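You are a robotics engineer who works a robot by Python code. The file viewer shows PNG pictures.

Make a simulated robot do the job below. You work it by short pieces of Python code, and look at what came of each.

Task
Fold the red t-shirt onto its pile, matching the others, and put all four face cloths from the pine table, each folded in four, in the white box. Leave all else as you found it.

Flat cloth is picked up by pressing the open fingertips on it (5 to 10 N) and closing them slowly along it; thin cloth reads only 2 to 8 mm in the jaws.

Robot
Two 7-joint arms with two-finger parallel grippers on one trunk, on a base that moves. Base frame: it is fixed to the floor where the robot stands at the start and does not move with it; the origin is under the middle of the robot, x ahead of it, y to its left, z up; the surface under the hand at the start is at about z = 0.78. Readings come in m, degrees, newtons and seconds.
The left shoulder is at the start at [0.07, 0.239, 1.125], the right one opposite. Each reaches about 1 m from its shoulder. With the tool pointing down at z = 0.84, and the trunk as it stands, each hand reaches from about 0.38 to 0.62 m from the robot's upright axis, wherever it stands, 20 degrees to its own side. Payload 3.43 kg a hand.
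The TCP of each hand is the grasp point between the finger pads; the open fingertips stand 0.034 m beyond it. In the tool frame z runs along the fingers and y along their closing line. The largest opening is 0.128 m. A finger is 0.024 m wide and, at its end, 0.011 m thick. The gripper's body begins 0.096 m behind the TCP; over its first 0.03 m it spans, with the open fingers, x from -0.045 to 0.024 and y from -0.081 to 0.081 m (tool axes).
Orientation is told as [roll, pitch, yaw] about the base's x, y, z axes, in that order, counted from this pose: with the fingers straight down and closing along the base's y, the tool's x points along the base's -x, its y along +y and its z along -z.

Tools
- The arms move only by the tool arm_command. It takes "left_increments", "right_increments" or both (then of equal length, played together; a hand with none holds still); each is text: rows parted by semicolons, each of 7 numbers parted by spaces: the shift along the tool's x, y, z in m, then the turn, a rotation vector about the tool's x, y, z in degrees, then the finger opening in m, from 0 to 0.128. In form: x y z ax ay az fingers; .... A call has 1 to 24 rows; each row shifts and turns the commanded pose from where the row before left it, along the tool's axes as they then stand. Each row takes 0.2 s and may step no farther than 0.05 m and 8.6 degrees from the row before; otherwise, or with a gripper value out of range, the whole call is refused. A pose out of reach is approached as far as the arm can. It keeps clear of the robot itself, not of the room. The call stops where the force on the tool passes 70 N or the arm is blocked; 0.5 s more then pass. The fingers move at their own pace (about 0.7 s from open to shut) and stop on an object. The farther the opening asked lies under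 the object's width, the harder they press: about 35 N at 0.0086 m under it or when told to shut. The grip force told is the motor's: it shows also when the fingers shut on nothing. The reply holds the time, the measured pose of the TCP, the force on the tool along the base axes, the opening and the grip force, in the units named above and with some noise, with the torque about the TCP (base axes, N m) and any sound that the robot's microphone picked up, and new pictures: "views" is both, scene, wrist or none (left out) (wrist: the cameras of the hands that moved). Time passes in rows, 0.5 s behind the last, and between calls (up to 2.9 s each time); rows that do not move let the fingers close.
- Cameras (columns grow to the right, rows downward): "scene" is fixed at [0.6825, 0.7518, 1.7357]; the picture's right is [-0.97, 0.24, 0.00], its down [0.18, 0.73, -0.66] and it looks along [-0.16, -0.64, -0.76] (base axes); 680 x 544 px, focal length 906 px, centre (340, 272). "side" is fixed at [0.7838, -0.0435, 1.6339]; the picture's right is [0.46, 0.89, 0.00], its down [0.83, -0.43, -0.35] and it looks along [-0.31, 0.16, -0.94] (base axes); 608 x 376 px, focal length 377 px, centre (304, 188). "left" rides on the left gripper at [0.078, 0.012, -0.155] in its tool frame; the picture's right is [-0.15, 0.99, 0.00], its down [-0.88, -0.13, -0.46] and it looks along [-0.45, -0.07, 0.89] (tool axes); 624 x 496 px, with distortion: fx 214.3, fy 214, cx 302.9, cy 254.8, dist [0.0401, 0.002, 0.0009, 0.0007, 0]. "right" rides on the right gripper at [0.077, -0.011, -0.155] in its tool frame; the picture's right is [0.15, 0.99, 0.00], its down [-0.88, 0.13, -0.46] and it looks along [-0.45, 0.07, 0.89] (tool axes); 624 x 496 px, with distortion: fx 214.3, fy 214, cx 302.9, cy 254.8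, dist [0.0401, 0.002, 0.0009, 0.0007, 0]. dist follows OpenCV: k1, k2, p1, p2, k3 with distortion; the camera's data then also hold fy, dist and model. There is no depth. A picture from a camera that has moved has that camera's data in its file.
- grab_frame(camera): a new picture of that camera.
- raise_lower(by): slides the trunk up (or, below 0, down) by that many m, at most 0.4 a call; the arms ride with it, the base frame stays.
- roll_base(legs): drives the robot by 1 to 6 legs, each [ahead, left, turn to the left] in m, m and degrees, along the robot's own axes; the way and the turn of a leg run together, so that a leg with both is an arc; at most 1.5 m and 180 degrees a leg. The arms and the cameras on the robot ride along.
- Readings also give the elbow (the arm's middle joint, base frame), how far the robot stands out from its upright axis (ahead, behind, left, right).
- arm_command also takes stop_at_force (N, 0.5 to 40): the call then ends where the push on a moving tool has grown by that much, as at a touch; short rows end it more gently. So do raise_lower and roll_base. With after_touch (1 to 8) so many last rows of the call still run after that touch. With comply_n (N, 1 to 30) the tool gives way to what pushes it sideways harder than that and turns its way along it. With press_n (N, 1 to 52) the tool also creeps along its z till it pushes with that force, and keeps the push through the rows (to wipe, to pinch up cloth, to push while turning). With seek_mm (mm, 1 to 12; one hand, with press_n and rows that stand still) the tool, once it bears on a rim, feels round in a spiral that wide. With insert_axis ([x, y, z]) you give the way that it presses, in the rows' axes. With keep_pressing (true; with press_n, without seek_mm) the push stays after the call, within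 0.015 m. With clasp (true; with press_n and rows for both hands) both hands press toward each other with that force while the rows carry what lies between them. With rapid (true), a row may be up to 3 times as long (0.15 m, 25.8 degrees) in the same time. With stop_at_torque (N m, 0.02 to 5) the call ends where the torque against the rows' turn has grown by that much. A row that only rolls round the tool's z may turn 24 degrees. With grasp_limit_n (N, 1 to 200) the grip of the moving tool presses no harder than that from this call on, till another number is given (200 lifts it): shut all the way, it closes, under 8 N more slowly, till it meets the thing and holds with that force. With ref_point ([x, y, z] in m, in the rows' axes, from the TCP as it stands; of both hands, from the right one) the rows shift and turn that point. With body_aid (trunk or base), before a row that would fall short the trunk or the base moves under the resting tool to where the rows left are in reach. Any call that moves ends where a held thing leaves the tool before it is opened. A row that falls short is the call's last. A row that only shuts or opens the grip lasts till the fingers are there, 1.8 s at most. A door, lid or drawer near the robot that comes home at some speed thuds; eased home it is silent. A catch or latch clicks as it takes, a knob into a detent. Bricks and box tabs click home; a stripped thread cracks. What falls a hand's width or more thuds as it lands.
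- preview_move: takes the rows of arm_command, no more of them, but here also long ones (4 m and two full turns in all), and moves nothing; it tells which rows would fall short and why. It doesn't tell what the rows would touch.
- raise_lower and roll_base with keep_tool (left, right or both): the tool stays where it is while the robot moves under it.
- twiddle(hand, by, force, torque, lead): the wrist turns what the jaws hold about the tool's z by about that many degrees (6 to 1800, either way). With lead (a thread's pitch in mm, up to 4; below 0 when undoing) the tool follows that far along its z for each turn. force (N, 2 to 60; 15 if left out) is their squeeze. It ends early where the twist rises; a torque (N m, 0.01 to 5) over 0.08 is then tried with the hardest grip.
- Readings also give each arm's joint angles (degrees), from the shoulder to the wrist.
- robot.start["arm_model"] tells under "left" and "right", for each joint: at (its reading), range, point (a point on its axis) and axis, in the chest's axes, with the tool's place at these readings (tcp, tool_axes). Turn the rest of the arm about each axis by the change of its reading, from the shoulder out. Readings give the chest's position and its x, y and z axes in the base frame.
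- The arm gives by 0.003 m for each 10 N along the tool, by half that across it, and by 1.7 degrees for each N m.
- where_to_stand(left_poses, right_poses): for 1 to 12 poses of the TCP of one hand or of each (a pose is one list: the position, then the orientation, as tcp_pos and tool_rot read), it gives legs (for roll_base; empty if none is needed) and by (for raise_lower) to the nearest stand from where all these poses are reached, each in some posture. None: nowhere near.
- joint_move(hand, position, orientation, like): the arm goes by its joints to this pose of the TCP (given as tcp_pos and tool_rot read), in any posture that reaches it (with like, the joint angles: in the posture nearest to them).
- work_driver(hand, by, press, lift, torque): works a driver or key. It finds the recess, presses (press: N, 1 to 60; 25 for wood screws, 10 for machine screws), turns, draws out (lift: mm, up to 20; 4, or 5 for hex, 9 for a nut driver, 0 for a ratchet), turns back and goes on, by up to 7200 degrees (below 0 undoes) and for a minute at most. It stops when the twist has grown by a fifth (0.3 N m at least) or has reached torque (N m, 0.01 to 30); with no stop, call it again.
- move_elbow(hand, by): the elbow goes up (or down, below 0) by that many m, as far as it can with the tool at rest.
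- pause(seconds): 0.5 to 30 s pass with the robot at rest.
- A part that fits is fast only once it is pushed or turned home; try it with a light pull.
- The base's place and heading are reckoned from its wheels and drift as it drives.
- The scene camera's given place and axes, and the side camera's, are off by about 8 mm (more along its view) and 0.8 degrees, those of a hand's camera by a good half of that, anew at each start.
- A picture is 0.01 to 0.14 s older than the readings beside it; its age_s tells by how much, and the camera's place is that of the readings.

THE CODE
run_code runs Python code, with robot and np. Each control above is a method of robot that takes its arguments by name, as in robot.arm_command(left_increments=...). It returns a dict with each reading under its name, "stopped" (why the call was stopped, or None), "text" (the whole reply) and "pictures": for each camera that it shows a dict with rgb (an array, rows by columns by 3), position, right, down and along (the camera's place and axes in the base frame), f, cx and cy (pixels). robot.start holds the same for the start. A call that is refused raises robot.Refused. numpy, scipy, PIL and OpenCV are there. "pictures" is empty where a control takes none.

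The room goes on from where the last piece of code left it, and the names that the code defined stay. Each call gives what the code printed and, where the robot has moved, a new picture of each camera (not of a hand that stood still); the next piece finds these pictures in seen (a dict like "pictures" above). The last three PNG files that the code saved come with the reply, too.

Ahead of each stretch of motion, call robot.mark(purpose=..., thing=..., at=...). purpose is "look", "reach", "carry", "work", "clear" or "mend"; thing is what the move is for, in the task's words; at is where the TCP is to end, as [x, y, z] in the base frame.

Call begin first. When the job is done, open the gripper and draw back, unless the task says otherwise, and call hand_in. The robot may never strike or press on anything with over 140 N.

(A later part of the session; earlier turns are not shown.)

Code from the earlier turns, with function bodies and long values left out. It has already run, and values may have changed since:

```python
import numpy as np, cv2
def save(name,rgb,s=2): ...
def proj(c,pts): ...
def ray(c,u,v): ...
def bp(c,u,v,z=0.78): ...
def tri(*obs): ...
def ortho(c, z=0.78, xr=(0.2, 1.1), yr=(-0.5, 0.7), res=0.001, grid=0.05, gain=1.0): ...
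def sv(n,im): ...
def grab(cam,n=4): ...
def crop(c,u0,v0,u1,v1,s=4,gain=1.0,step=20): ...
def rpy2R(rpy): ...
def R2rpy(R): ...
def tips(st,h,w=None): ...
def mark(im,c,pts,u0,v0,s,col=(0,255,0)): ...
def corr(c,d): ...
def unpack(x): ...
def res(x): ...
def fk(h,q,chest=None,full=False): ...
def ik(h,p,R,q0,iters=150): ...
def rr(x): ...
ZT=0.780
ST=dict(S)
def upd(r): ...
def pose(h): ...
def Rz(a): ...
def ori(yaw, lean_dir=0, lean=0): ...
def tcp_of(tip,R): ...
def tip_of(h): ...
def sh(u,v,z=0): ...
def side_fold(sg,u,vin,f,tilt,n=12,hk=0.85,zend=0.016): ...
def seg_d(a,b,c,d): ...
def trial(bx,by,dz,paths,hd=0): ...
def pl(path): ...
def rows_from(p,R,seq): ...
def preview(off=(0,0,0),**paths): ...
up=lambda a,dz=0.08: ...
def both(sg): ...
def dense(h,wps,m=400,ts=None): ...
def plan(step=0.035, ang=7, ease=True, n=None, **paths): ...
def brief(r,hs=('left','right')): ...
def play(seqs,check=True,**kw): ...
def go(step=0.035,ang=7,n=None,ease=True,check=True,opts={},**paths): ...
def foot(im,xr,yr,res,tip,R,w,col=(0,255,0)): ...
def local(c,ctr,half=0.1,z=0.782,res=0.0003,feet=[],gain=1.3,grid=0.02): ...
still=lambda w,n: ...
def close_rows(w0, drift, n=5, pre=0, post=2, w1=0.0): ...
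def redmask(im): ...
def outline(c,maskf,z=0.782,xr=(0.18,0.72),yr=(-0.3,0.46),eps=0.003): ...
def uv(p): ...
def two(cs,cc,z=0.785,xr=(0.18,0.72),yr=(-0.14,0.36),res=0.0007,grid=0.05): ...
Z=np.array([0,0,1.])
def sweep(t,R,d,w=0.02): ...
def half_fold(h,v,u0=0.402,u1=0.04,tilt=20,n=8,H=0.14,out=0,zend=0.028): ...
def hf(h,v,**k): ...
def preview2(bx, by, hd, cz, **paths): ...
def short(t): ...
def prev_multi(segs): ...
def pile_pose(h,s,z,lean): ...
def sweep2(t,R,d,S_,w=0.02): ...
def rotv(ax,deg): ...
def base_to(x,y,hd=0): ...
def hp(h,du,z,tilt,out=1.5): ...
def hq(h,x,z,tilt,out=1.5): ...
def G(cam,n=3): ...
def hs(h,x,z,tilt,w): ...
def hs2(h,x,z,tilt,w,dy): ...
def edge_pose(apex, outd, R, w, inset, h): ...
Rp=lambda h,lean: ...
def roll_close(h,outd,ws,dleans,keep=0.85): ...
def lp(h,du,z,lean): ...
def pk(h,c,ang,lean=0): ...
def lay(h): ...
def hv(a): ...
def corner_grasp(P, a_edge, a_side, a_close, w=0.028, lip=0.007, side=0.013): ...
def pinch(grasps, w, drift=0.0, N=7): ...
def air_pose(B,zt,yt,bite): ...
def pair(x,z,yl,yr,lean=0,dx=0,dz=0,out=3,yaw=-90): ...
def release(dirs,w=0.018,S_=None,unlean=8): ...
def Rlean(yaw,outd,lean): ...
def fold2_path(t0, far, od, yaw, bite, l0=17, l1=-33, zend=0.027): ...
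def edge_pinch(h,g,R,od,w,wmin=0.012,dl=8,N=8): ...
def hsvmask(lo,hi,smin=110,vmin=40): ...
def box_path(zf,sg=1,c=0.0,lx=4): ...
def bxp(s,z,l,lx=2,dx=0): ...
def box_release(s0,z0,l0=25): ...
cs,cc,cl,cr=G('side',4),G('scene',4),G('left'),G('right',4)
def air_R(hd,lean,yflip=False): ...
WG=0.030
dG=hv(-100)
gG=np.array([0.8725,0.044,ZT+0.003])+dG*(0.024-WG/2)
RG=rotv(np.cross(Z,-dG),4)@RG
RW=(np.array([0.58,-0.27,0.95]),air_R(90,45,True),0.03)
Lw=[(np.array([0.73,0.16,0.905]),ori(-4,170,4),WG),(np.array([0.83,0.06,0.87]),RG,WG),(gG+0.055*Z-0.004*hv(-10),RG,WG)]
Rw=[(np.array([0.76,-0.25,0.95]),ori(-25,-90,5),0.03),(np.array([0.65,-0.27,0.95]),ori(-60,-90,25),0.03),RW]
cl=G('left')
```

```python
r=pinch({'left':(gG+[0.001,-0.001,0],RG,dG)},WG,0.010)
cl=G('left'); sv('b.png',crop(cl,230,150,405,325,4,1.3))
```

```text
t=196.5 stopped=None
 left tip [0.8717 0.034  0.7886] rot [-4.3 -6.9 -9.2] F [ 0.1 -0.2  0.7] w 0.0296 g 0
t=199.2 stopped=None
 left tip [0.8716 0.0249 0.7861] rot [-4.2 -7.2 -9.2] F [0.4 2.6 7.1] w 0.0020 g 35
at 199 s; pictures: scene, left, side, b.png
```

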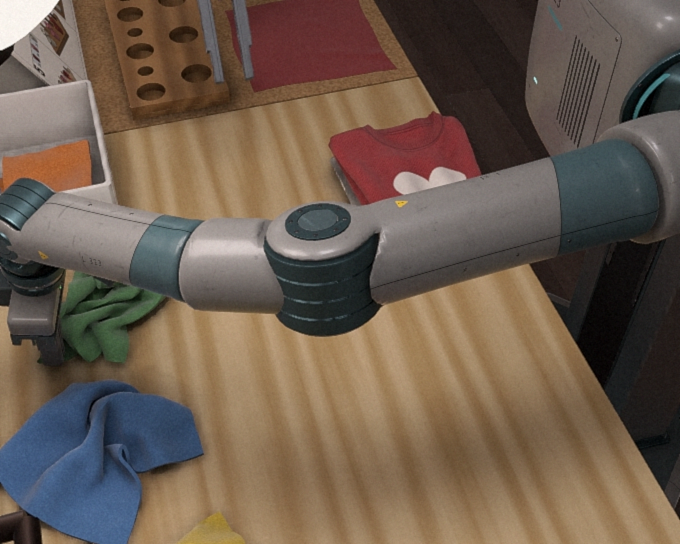

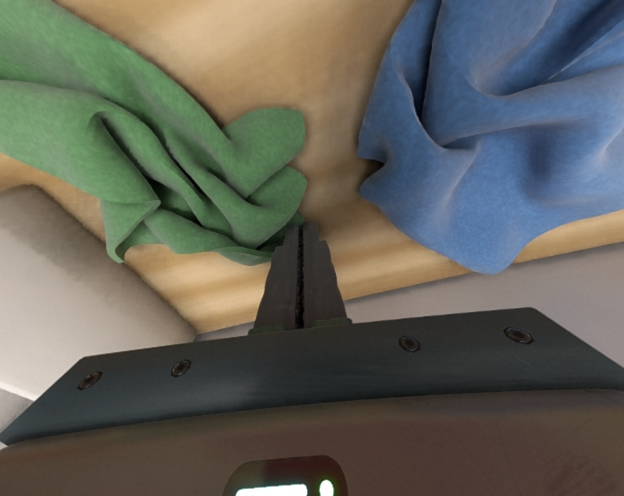

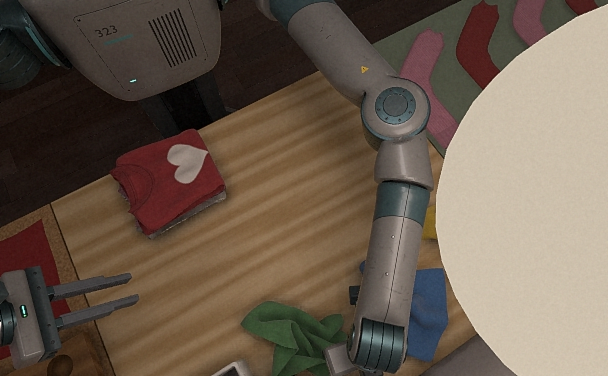

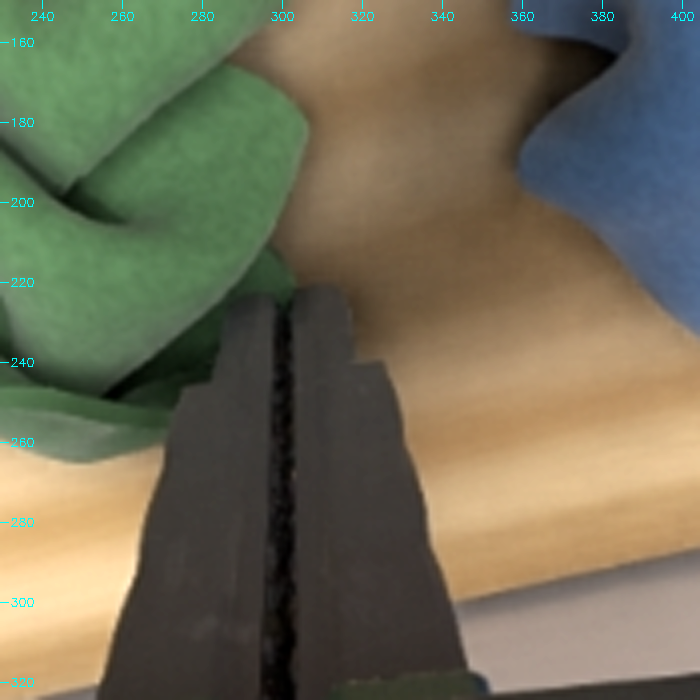

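```python
t0=tip_of('left')
robot.mark(purpose='carry',thing='green face cloth to the free table',at=[0.595,0.06,1.178])
W_=[(t0+[-0.006,-0.003,0.04],ori(-10,170,8),0),(np.array([0.82,0.005,0.92]),ori(-10,170,13),0),(np.array([0.74,0.005,1.03]),ori(-10,170,16),0),(np.array([0.655,0.03,1.11]),ori(-10,165,15),0),(np.array([0.605,0.05,1.145]),ori(-10,160,13),0)]
r=go(step=0.032,left=W_)
r=upd(robot.pause(seconds=1.0))
def look_hang(h,sc=3.5):
    global cs,cc,cl,cr
    cs,cc,cl,cr=G('side',1),G('scene',1),G('left',1),G('right',1); t=tip_of(h)
    def box(c,pts,m,H):
        q=proj(c,pts); q=q[np.isfinite(q).all(1)]; u0,v0=np.maximum(q.min(0)-m,0).astype(int); u1,v1=(q.max(0)+m).astype(int)
        u1=min(u1,c['rgb'].shape[1]); v1=min(v1,c['rgb'].shape[0]); s=max(1,int(min(H/(v1-v0),760/(u1-u0))))
        im=crop(c,u0,v0,u1,v1,s,1.7 if c is cs else 1.25,10 if s>4 else 20); return cv2.copyMakeBorder(im,0,H-im.shape[0],0,0,0)
    pts=np.array([t]+[t+hv(a)*0.09-Z*d for a in range(0,360,45) for d in(0.2,0.33)])
    sv('a.png',np.hstack([box(cc,pts,8,900),box(cs,pts,8,900)])); sv('b.png',np.hstack([box(cl,pts,8,800),box(cr,pts,8,800)]))
look_hang('left')
```

```text
t=203.1 stopped=None
 left tip [0.606  0.0487 1.1426] rot [ -2.3 -12.7  -9.7] F [-0.5 -0.3 -0.7] w 0.0020 g 35
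at 204 s; pictures: scene, left, side, a.png, b.png
```

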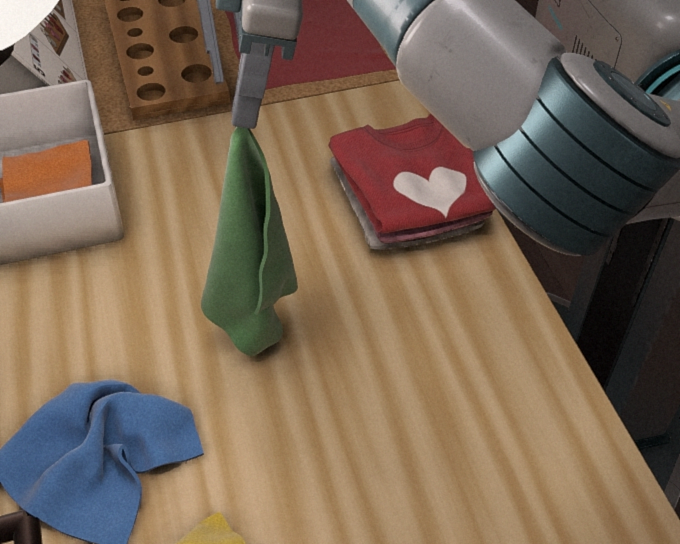

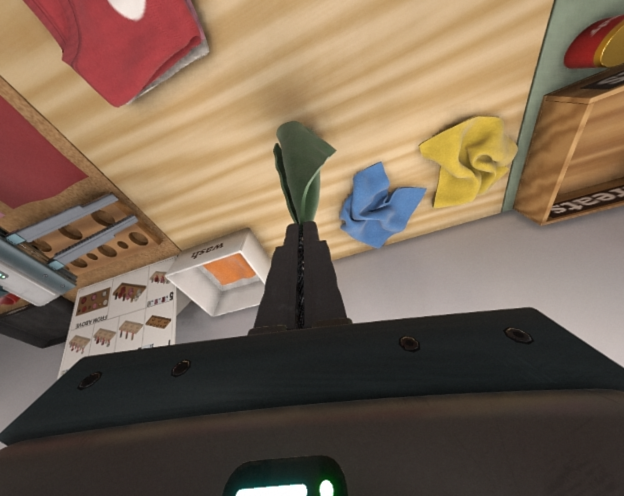

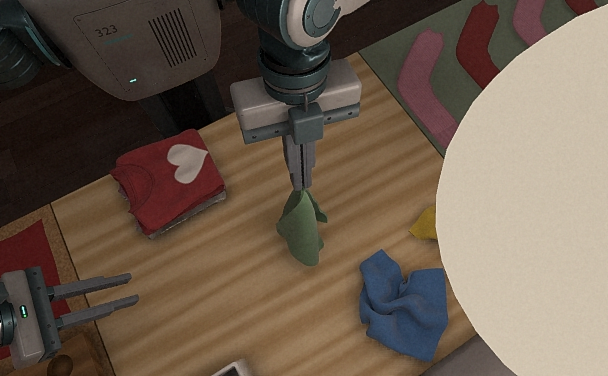

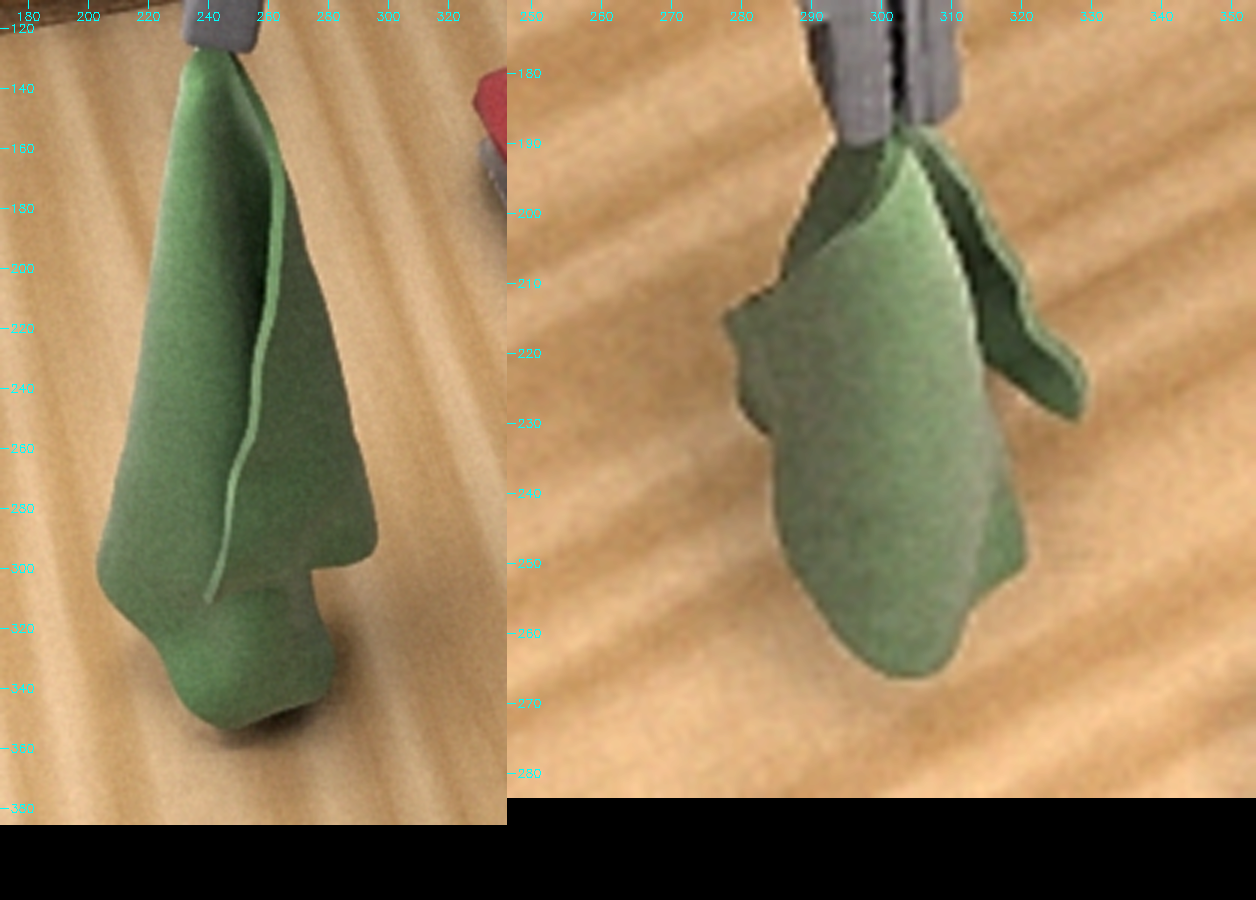

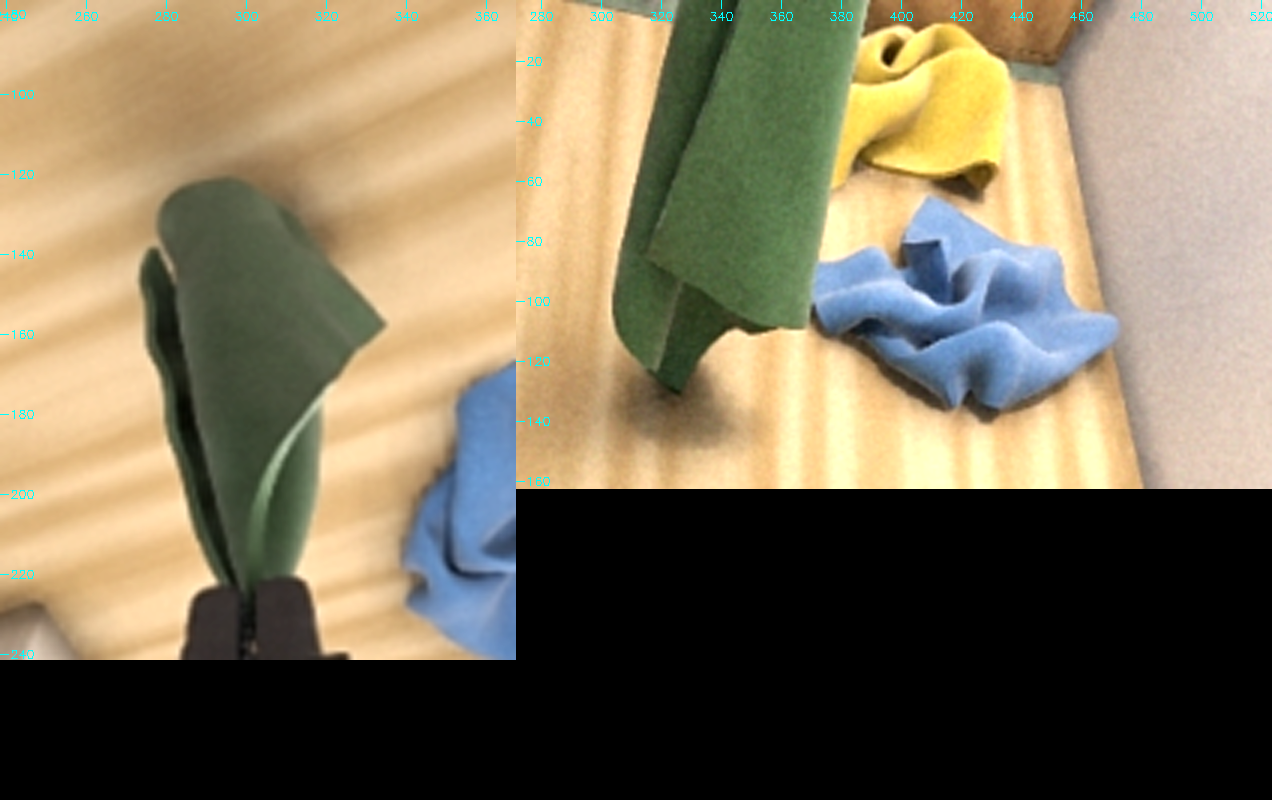

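```python
look_hang('left')
```

```text
at 208 s; pictures: a.png, b.png
```

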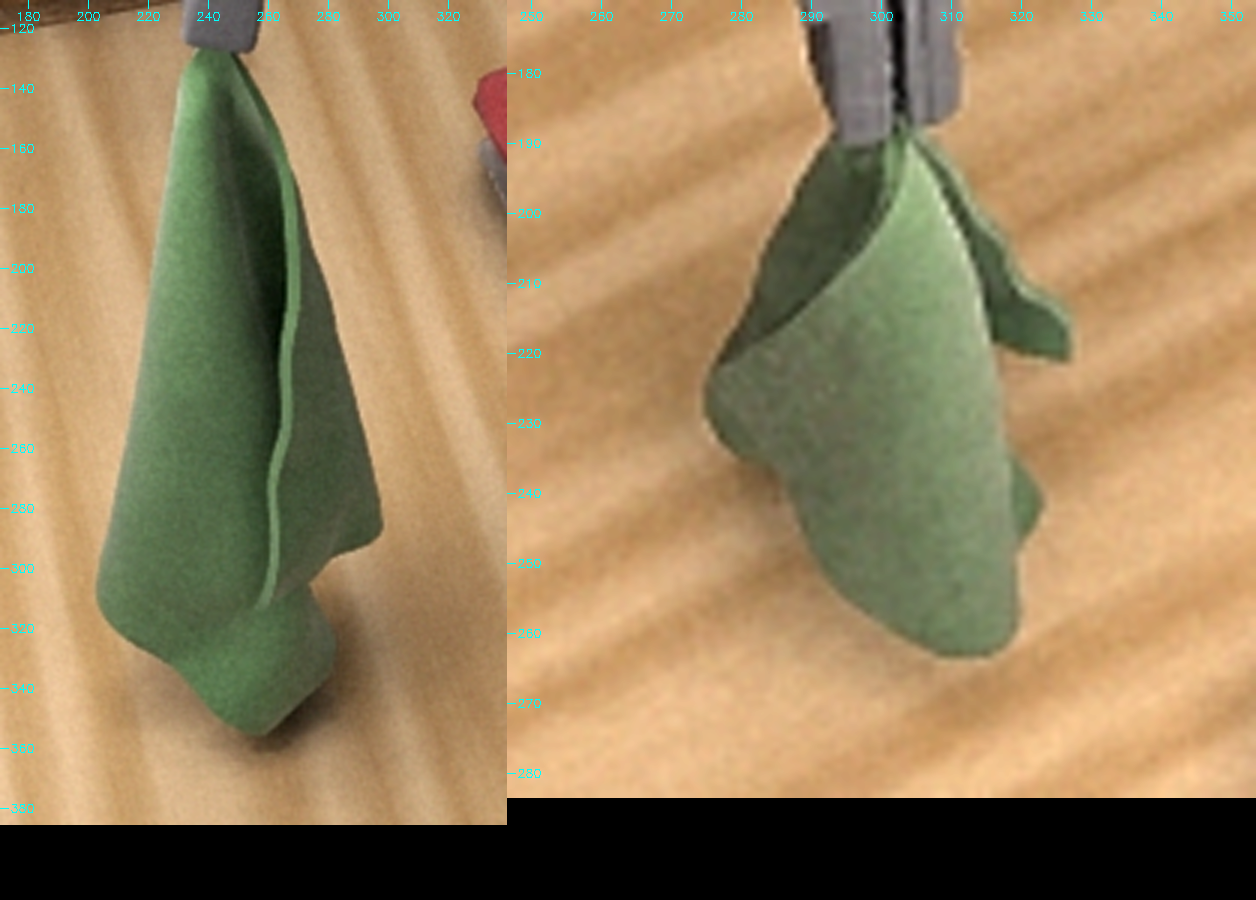

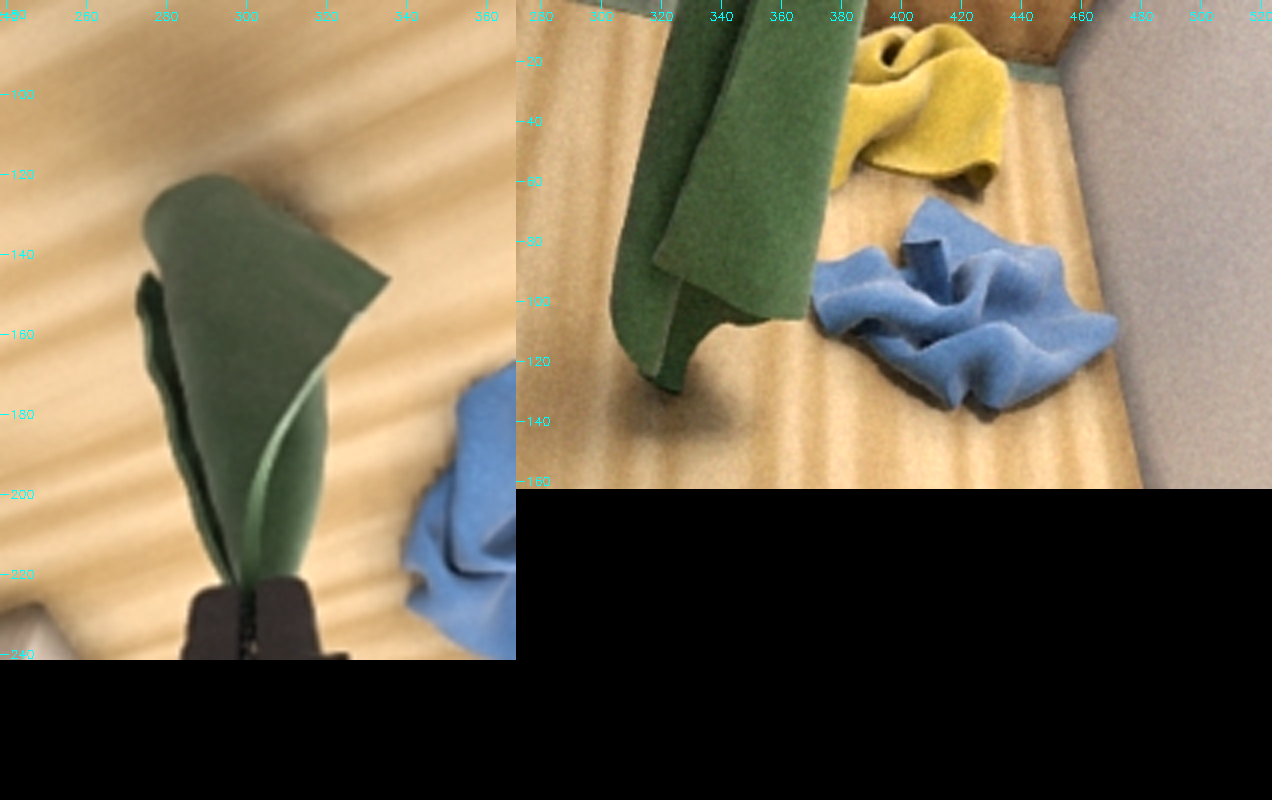

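```python
Dg=tri((cl,276,145),(cr,318,86),(cs,276,222)); print('D',Dg)
print('D lower edge',tri((cr,352,105),(cs,287,238)))
Bg=tri((cc,259,313),(cs,327,221),(cl,336,146)); print('B',Bg)
print('near nose',tri((cc,298,286),(cl,285,121),(cr,304,101)),'far nose',tri((cc,203,308),(cs,314,263),(cr,368,105)))
print('bottom',tri((cc,257,355),(cr,326,131)))
print('B lower edge',tri((cc,280,298),(cl,312,132)), bp(cl,320,137,0.915))
```

```text
D (array([0.5775, 0.0093, 0.8983]), [0.0015328211111900621, 0.0018761041222614125, 0.002984964689163415])
D lower edge (array([0.6257, 0.0099, 0.8852]), [0.015440368980879944, 0.015440368980879866])
B (array([0.616 , 0.1032, 0.8959]), [0.0022075073686994677, 0.0031740104532640865, 0.0034362568464867296])
near nose (array([0.5579, 0.0326, 0.8513]), [0.00208102836929352, 0.0015643583930393978, 0.001854933055469789]) far nose (array([0.677 , 0.0446, 0.8565]), [0.0011235069076544655, 0.001173137759085733, 0.000673725775197431])
bottom (array([0.6186, 0.068 , 0.7687]), [0.0020779291380499665, 0.002077929138050302])
B lower edge (array([0.5845, 0.0718, 0.88  ]), [0.0010800116876078618, 0.0010800116876075758]) [0.5873 0.0832 0.915 ]
at 208 s; pictures: none, as the robot has not moved
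```

```python
tL=tip_of('left'); rot=80; tL2=np.array([0.60,0.075,1.14])
Dp=tL2+Rz(rot)@(Dg[0]-tL); RD=air_R(80,78,True); pre=Dp-RD[:,2]*0.075+0.012*Z; print(Dp,pre)
Lw=[(tL+(tL2-tL)*f+Z*0.006*np.sin(np.pi*f),ori(-10+rot*f,160,13),0) for f in(0.35,0.7,1.0)]
Rw=[(np.array([0.595,-0.21,0.94]),air_R(88,57,True),0.026),(np.array([0.61,-0.12,0.93]),air_R(84,70,True),0.026),(pre,RD,0.026)]
robot.mark(purpose='reach',thing='second corner of the green face cloth',at=list(tcp_of(Dp,RD)))
sq=plan(step=0.016,ang=4.0,left=Lw,right=Rw); print(len(sq['left']))
r=play(sq)
```

```text
[0.6342 0.0403 0.8957] [ 0.6215 -0.0319  0.9233]
22
t=212.8 stopped=None
 left tip [0.6004 0.075  1.1396] rot [-12.9   0.1  69.9] F [ 0.  -0.4 -1.2] w 0.0020 g 35
 right tip [ 0.6227 -0.0316  0.9237] rot [  -1.5   77.9 -101.7] F [ 6.1  7.3 -1.6] w 0.0268 g 0
at 213 s; pictures: scene, right, left, side
```

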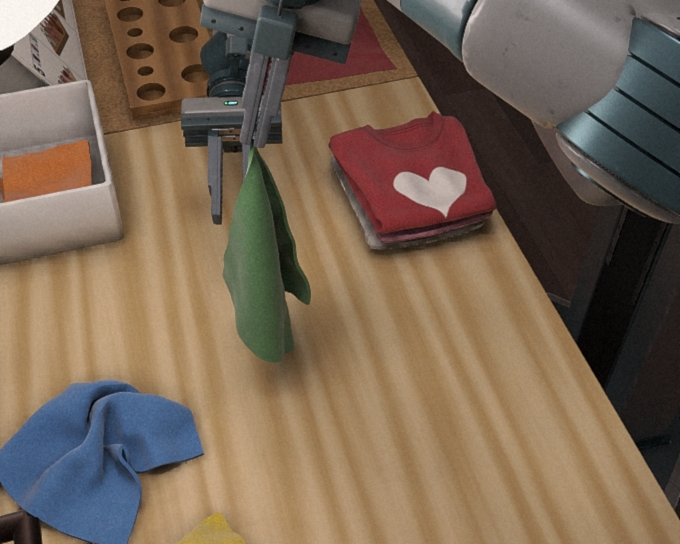

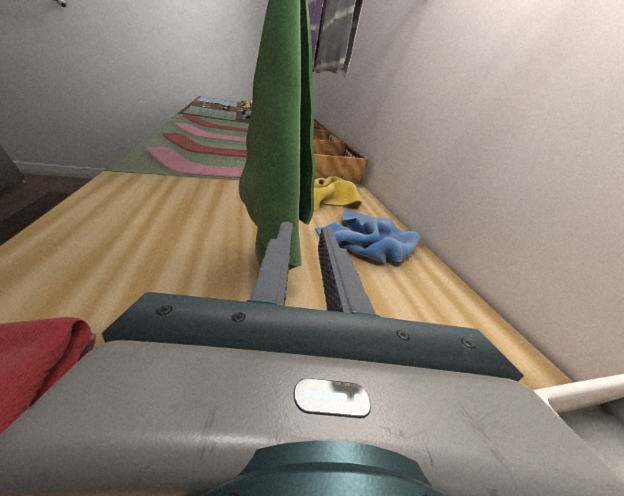

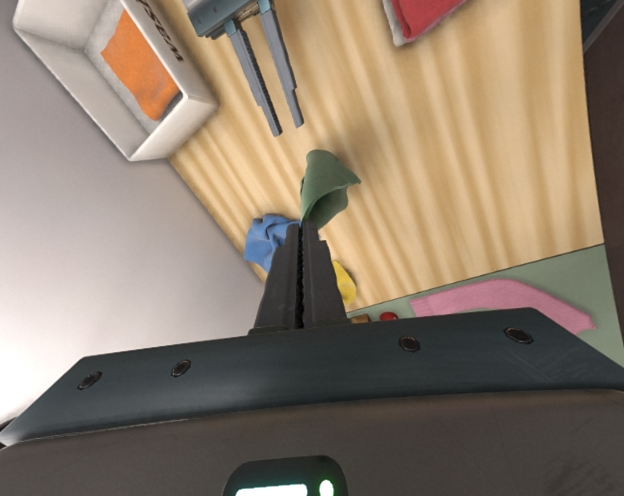

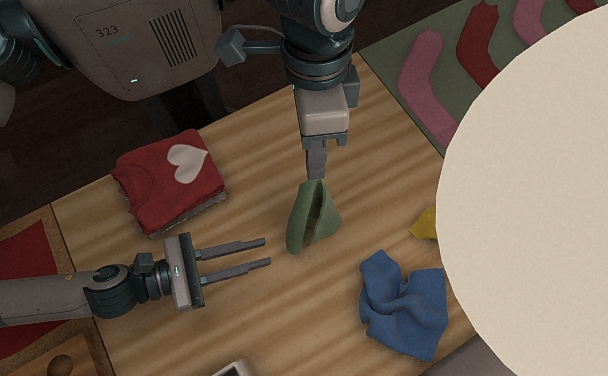

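```python
look_hang('left')
sv('c.png',crop(cr,240,150,380,290,6,1.5,10))
```

```text
at 213 s; pictures: a.png, b.png, c.png
```

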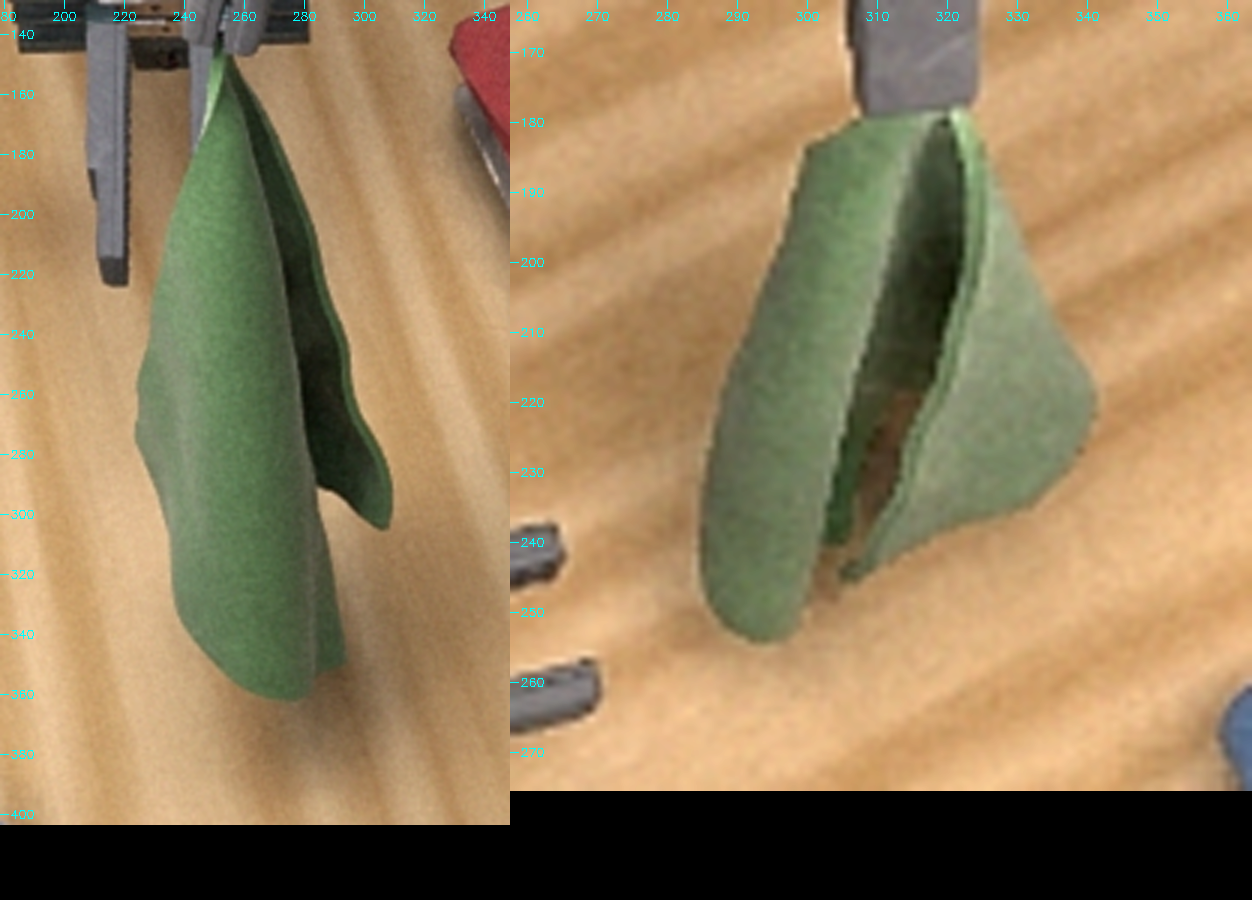

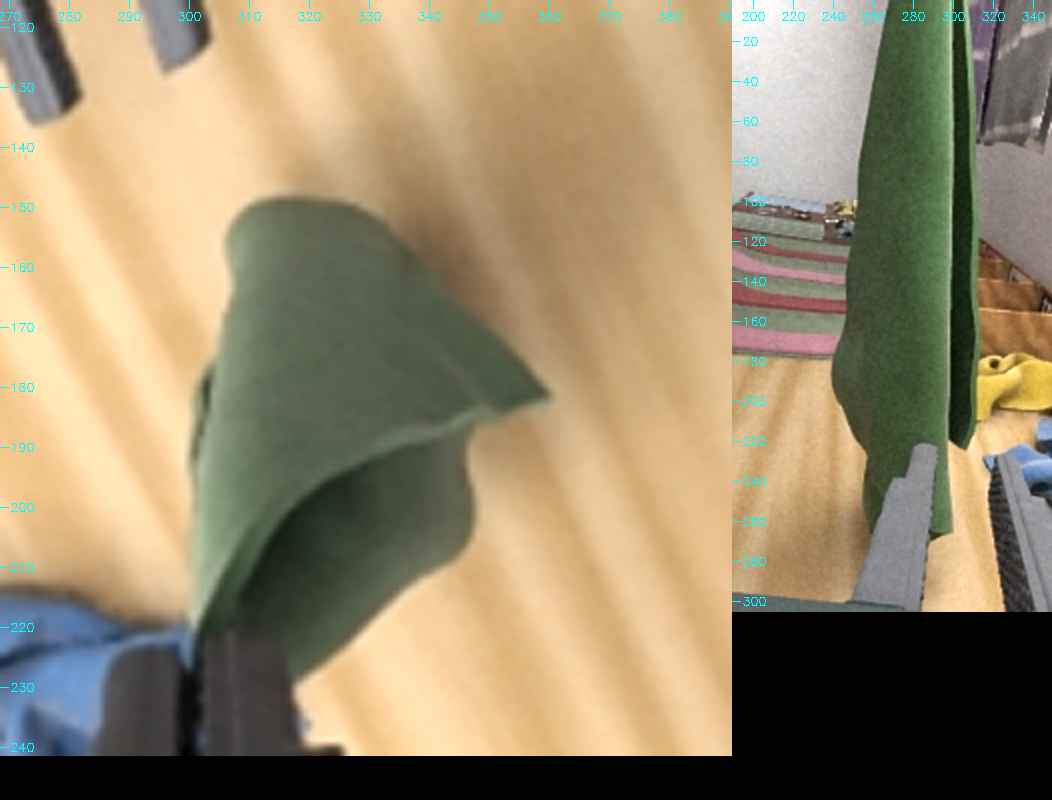

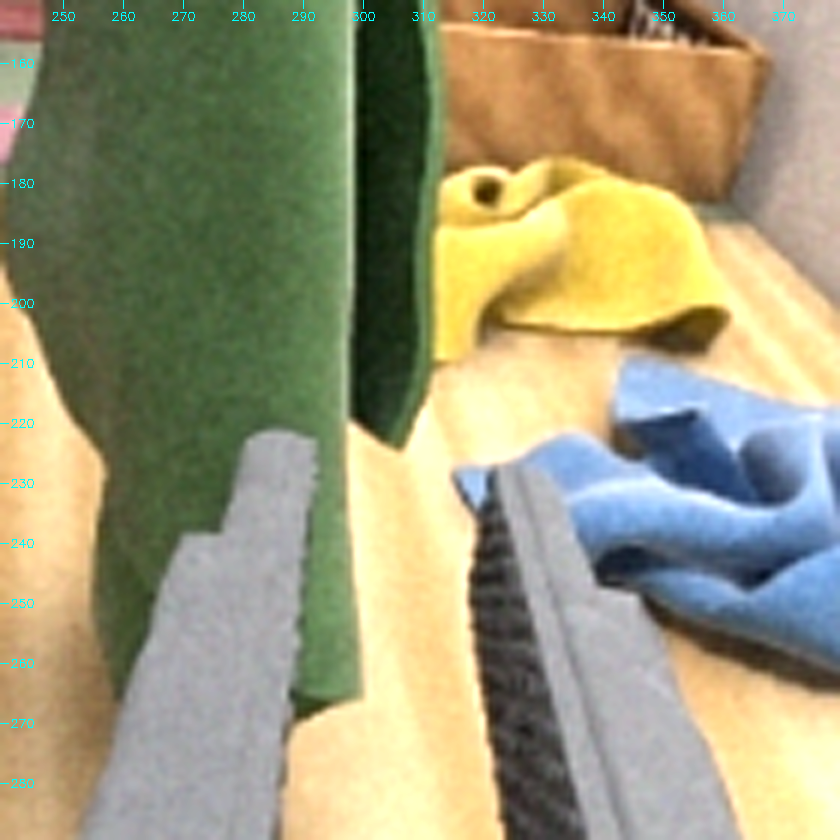

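```python
cs,cc,cl,cr=[G(n,4) for n in('scene','side','left','right')]
sv('a.png',np.hstack([cs['rgb'],np.pad(cc['rgb'],((0,544-376),(0,0),(0,0)))]))
sv('b.png',np.hstack([cl['rgb'],cr['rgb']]))
```

```text
at 213 s; pictures: a.png, b.png
```

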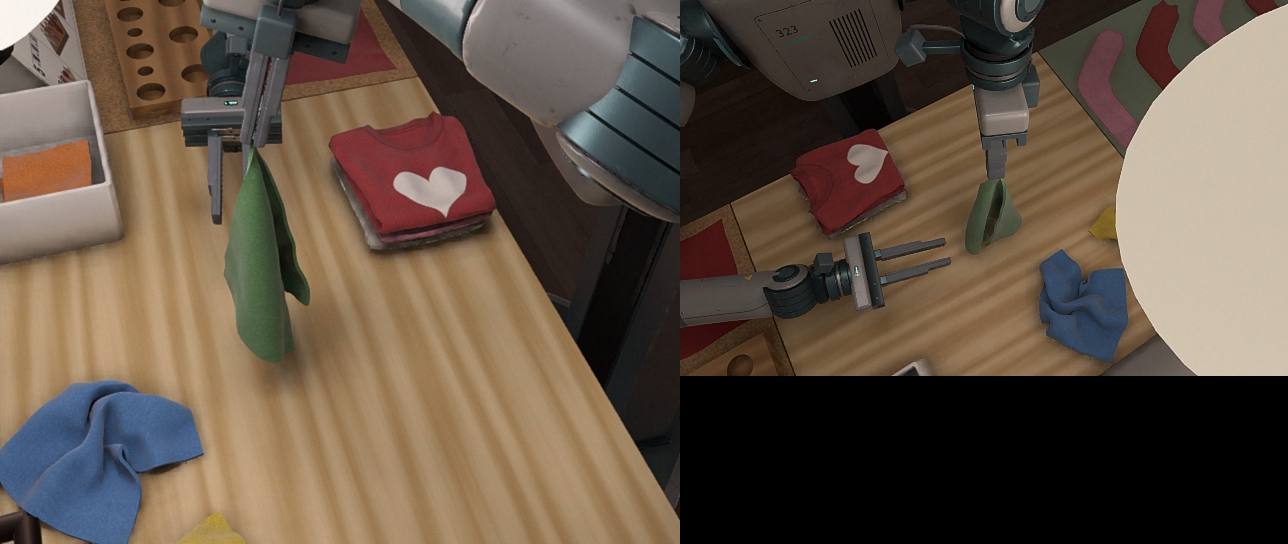

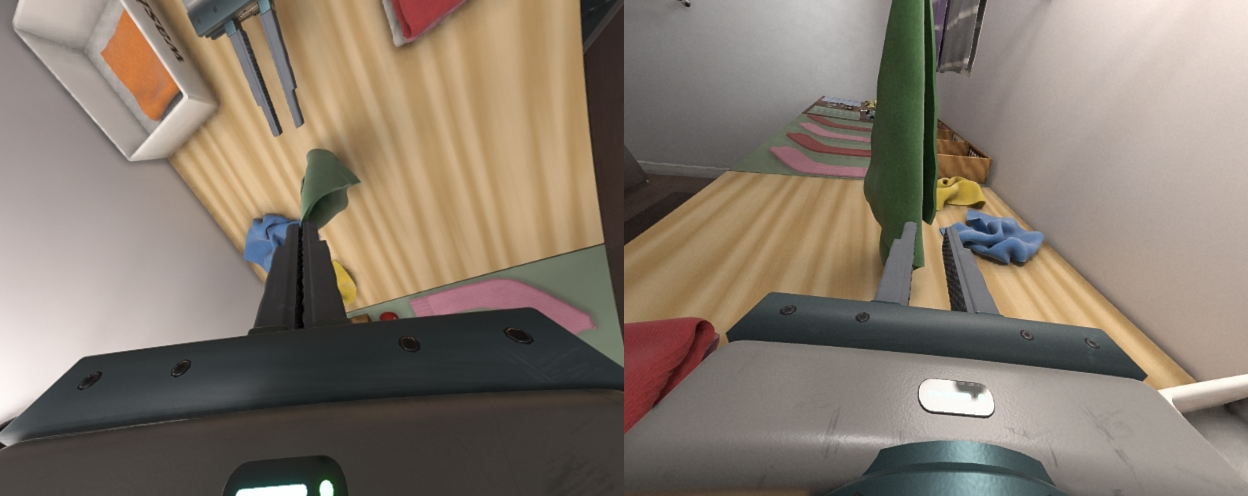

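```python
cs,cc=cc,cs
sv('a.png',np.hstack([crop(cc,200,130,330,380,4,1.4,20),cv2.copyMakeBorder(crop(cs,260,165,360,265,8,1.8,10),0,200,0,0,0)]))
sv('b.png',np.hstack([crop(cl,280,135,380,245,8,1.3,10),crop(cr,230,100,340,320,4,1.4,20)]))
print(pose('left'),pose('right'),ST['left_joints'] if 'left_joints' in ST else [k for k in ST])
print(tri((cr,306,224.5),(cs,304.5,245)))
print(tri((cc,308,304),(cl,360,182)))
```

```text
(array([0.5933, 0.0777, 1.1727]), array([[-0.3437, -0.9155,  0.2091],
       [-0.9391,  0.3346, -0.0783],
       [ 0.0017, -0.2232, -0.9748]])) (array([ 0.6168, -0.0643,  0.9308]), array([[ 0.0425,  0.9841,  0.1726],
       [ 0.2053, -0.1777,  0.9624],
       [ 0.9778, -0.0055, -0.2095]])) ['stopped', 'text', 'clock', 'left_tcp_pos', 'left_tool_rot', 'left_force', 'left_ft_torque', 'left_width', 'left_gripper_force', 'left_joint angles', 'left_elbow', 'right_tcp_pos', 'right_tool_rot', 'right_force', 'right_ft_torque', 'right_width', 'right_gripper_force', 'right_joint angles', 'right_elbow', 'trunk travel left (down, up)', 'robot x, y, heading', 'stands out', 'chest position', 'chest axes', 'pictures', 'arm_model', "left joints allow a turn about the tool's z of", "right joints allow a turn about the tool's z of", 'left_mean force', 'right_mean force']
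(array([0.6409, 0.0399, 0.8933]), [0.0005128882469361214, 0.0005128882469362519])
(array([0.5561, 0.0993, 0.8939]), [0.0005523966940507013, 0.0005523966940507645])
at 213 s; pictures: a.png, b.png
```

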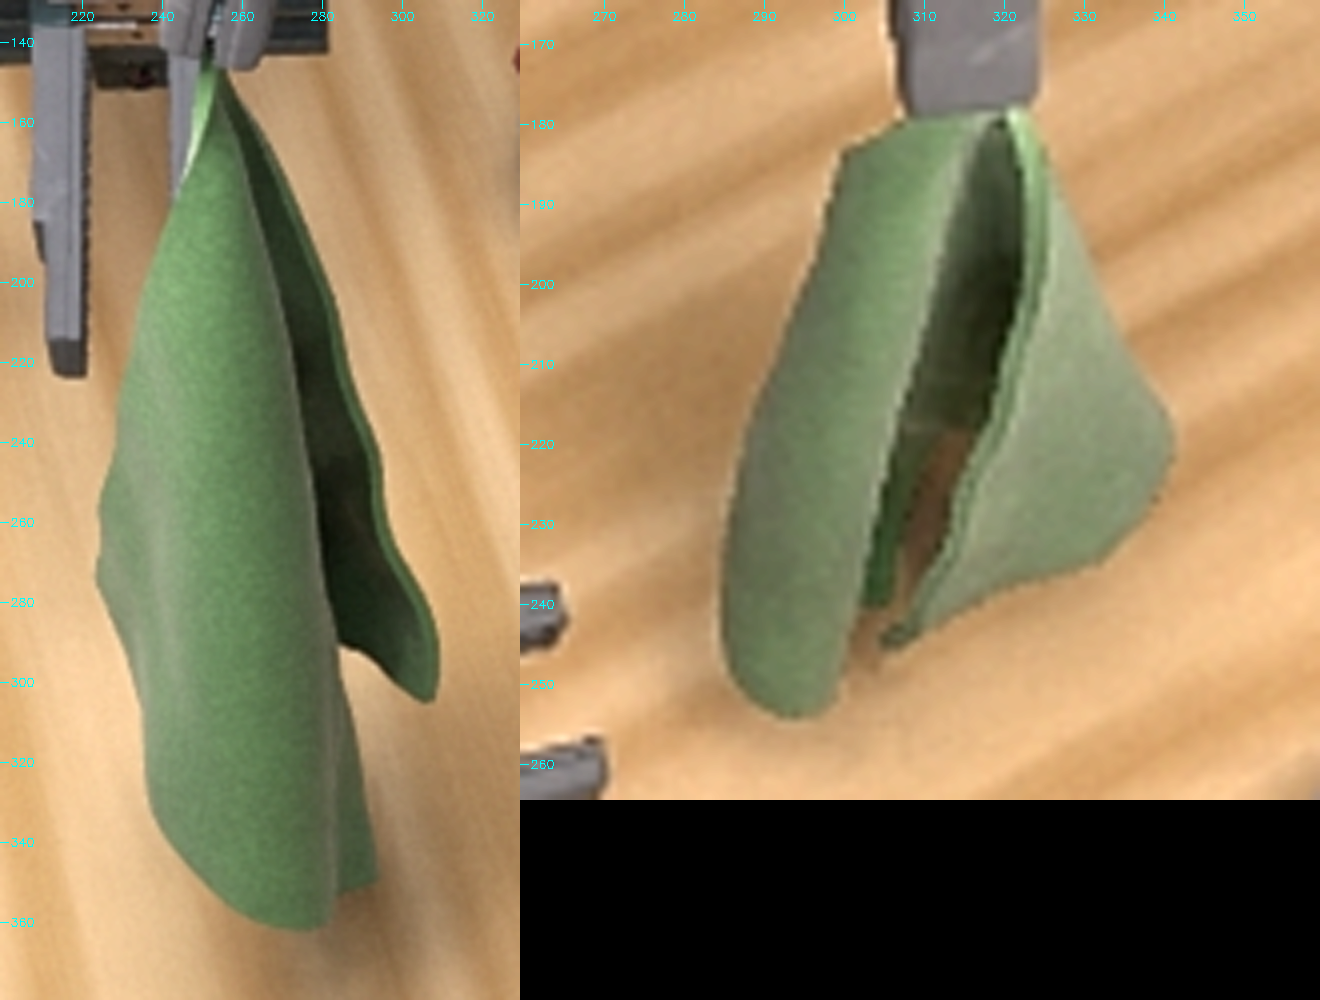

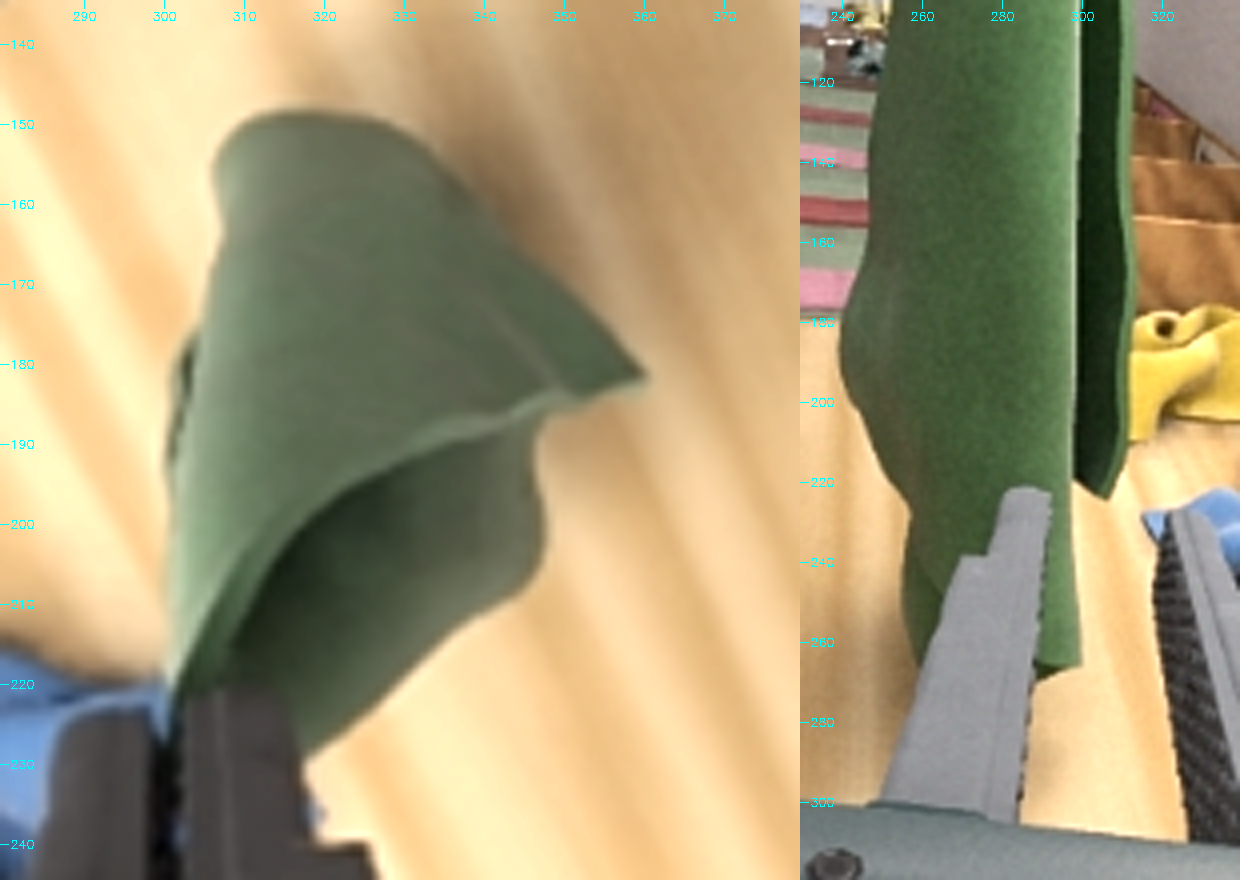

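```python
A=tip_of('left'); Dp,_=tri((cr,306,224),(cs,304.5,245)); print('A',A,'D',Dp,np.linalg.norm(Dp-A))
def on_sphere(c,u,v,ctr,r):
    d=ray(c,u,v); o=c['position']-ctr; b=o@d; t=-b+np.sqrt(b*b-(o@o-r*r)); return c['position']+t*d
L=np.linalg.norm(Dp-A); s=0; prev=Dp
for u,v in [(308,243.5),(312,239.8),(316,238),(320,237),(326,236),(332,234),(338,228),(341,221)]:
    p=prev
    for _ in range(5): p=on_sphere(cs,u,v,A,np.hypot(L,s+np.linalg.norm(p-prev)))
    s+=np.linalg.norm(p-prev); prev=p; print('lower',(u,v),p,round(s,3),proj(cr,p))
# upper edge: match along the right camera's edge
up_r=np.array([(310,100),(310.5,140),(311.5,170),(310.5,195),(309,210),(306.5,222)],float)
for u,v in [(319,213),(315,222),(313,229),(311,236),(309,241)]:
    best=None
    for z in np.arange(0.89,1.05,0.001):
        p=bp(cs,u,v,z); q=proj(cr,p); e=abs(q[0]-np.interp(q[1],up_r[:,1],up_r[:,0]))
        if best is None or e<best[0]: best=(e,p,q)
    print('upper',(u,v),best)
for z in(0.87,0.89,0.91,0.93):
    print(z,[ (bp(cs,u,v,z)[:2].round(3).tolist()) for u,v in [(293,254),(299,251),(301.5,243),(303,232),(305,222)]])
```

```text
A [0.6004 0.075  1.1396] D [0.6409 0.0399 0.894 ] 0.2513434473020081
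lower (308, 243.5) [0.6419 0.0473 0.8931] 0.008 [306.1151 221.8743]
lower (312, 239.8) [0.6385 0.0581 0.891 ] 0.019 [302.2381 219.0126]
lower (316, 238) [0.6387 0.0671 0.8897] 0.028 [301.2782 216.5428]
lower (320, 237) [0.6404 0.0753 0.8887] 0.037 [301.4821 214.3043]
lower (326, 236) [0.6439 0.0873 0.8875] 0.049 [302.4509 211.1988]
lower (332, 234) [0.6455 0.1003 0.8858] 0.062 [302.042 208.113]
lower (338, 228) [0.6395 0.118  0.8818] 0.082 [296.3887 204.9284]
lower (341, 221) [0.6283 0.132  0.8765] 0.1 [288.3773 203.5186]
upper (319, 213) (np.float64(0.018652200026451737), array([0.6296, 0.0724, 1.026 ]), array([309.9813,  96.0309]))
upper (315, 222) (np.float64(0.15810693579646795), array([0.6335, 0.0638, 0.997 ]), array([310.5471, 131.116 ]))
upper (313, 229) (np.float64(0.09225021225830687), array([0.6375, 0.0584, 0.972 ]), array([311.1745, 157.4661]))
upper (311, 236) (np.float64(0.11222117727550085), array([0.6413, 0.0531, 0.943 ]), array([311.043 , 184.2299]))
upper (309, 241) (np.float64(0.1058618036200869), array([0.6428, 0.0486, 0.916 ]), array([309.2862, 206.0789]))
0.87 [[0.643, 0.013], [0.643, 0.027], [0.63, 0.039], [0.611, 0.052], [0.594, 0.065]]
0.89 [[0.646, 0.012], [0.646, 0.025], [0.634, 0.037], [0.616, 0.05], [0.599, 0.063]]
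0.91 [[0.65, 0.01], [0.65, 0.023], [0.638, 0.035], [0.62, 0.047], [0.604, 0.06]]
0.93 [[0.654, 0.009], [0.654, 0.021], [0.642, 0.033], [0.625, 0.045], [0.609, 0.057]]
at 213 s; pictures: none, as the robot has not moved
```

```python
print(tri((cr,299,266),(cs,296,253)),tri((cl,308,152),(cs,293,254)),tri((cr,299,266),(cl,307,154)))
# tangent lines to the middle fold at finger height, from three cameras
def tangent(c,pts,z):
    d=[ray(c,*p) for p in pts]; n=np.cross(d[0],d[1]); n/=np.linalg.norm(n)
    f=lambda y: c['position'][0]-(n[1]*(y-c['position'][1])+n[2]*(z-c['position'][2]))/n[0]
    return [(y,round(f(y),4)) for y in(0.01,0.02,0.03,0.04,0.05,0.06)]
for z in(0.895,0.91,0.925):
    print(z,'right',tangent(cr,[(298.5,170),(298.5,250)],z))
    print(z,'left',tangent(cl,[(307.5,165),(303,195)],z))
    print(z,'side',tangent(cs,[(300.5,247),(304.5,222)],z))
print(ST['right_joint angles'],ST['left_joint angles'])
```

```text
(array([0.6366, 0.0222, 0.8344]), [0.000550934574193724, 0.0005509345741936635]) (array([0.6327, 0.0128, 0.8207]), [0.0035039482689569507, 0.0035039482689568973]) (array([0.632 , 0.0123, 0.8437]), [0.0014599208905115772, 0.001459920890511842])
0.895 right [(0.01, np.float64(0.6257)), (0.02, np.float64(0.6272)), (0.03, np.float64(0.6286)), (0.04, np.float64(0.63)), (0.05, np.float64(0.6315)), (0.06, np.float64(0.6329))]
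0.895 left [(0.01, np.float64(0.6115)), (0.02, np.float64(0.6192)), (0.03, np.float64(0.6269)), (0.04, np.float64(0.6346)), (0.05, np.float64(0.6423)), (0.06, np.float64(0.65))]
0.895 side [(0.01, np.float64(0.6698)), (0.02, np.float64(0.6562)), (0.03, np.float64(0.6425)), (0.04, np.float64(0.6289)), (0.05, np.float64(0.6152)), (0.06, np.float64(0.6016))]
0.91 right [(0.01, np.float64(0.6238)), (0.02, np.float64(0.6252)), (0.03, np.float64(0.6267)), (0.04, np.float64(0.6281)), (0.05, np.float64(0.6295)), (0.06, np.float64(0.631))]
0.91 left [(0.01, np.float64(0.608)), (0.02, np.float64(0.6157)), (0.03, np.float64(0.6235)), (0.04, np.float64(0.6312)), (0.05, np.float64(0.6389)), (0.06, np.float64(0.6466))]
0.91 side [(0.01, np.float64(0.6708)), (0.02, np.float64(0.6571)), (0.03, np.float64(0.6435)), (0.04, np.float64(0.6298)), (0.05, np.float64(0.6162)), (0.06, np.float64(0.6025))]
0.925 right [(0.01, np.float64(0.6218)), (0.02, np.float64(0.6233)), (0.03, np.float64(0.6247)), (0.04, np.float64(0.6261)), (0.05, np.float64(0.6276)), (0.06, np.float64(0.629))]
0.925 left [(0.01, np.float64(0.6046)), (0.02, np.float64(0.6123)), (0.03, np.float64(0.62)), (0.04, np.float64(0.6277)), (0.05, np.float64(0.6354)), (0.06, np.float64(0.6431))]
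0.925 side [(0.01, np.float64(0.6717)), (0.02, np.float64(0.6581)), (0.03, np.float64(0.6444)), (0.04, np.float64(0.6308)), (0.05, np.float64(0.6171)), (0.06, np.float64(0.6035))]
[69.1, 48.6, -85.5, 118.1, -58.8, 13.2, -49.9] [137.9, 34.5, -107.3, 109.4, 120.2, -80.5, 139.1]
at 213 s; pictures: none, as the robot has not moved
```

```python
Rg=air_R(104,78,True); gD=np.array([0.640,0.068,0.903])
robot.mark(purpose='reach',thing='green face cloth, second corner',at=list(tcp_of(gD,Rg)))
pre=gD-Rg[:,2]*0.048
r=go(step=0.025,right=[(pre,Rg,0.022)])
cs,cc,cl,cr=G('side',2),G('scene',2),G('left',2),G('right',2)
sv('a.png',np.hstack([crop(cs,250,190,350,290,8,1.8,10),crop(cl,260,120,360,220,8,1.3,10)]))
sv('b.png',crop(cr,240,150,360,300,6,1.6,10))
```

```text
t=214.6 stopped=None
 right tip [0.6513 0.0222 0.9128] rot [ -0.1  78.3 -76.1] F [ 5.7  8.6 -1.5] w 0.0238 g 0
at 215 s; pictures: scene, right, side, a.png, b.png
```

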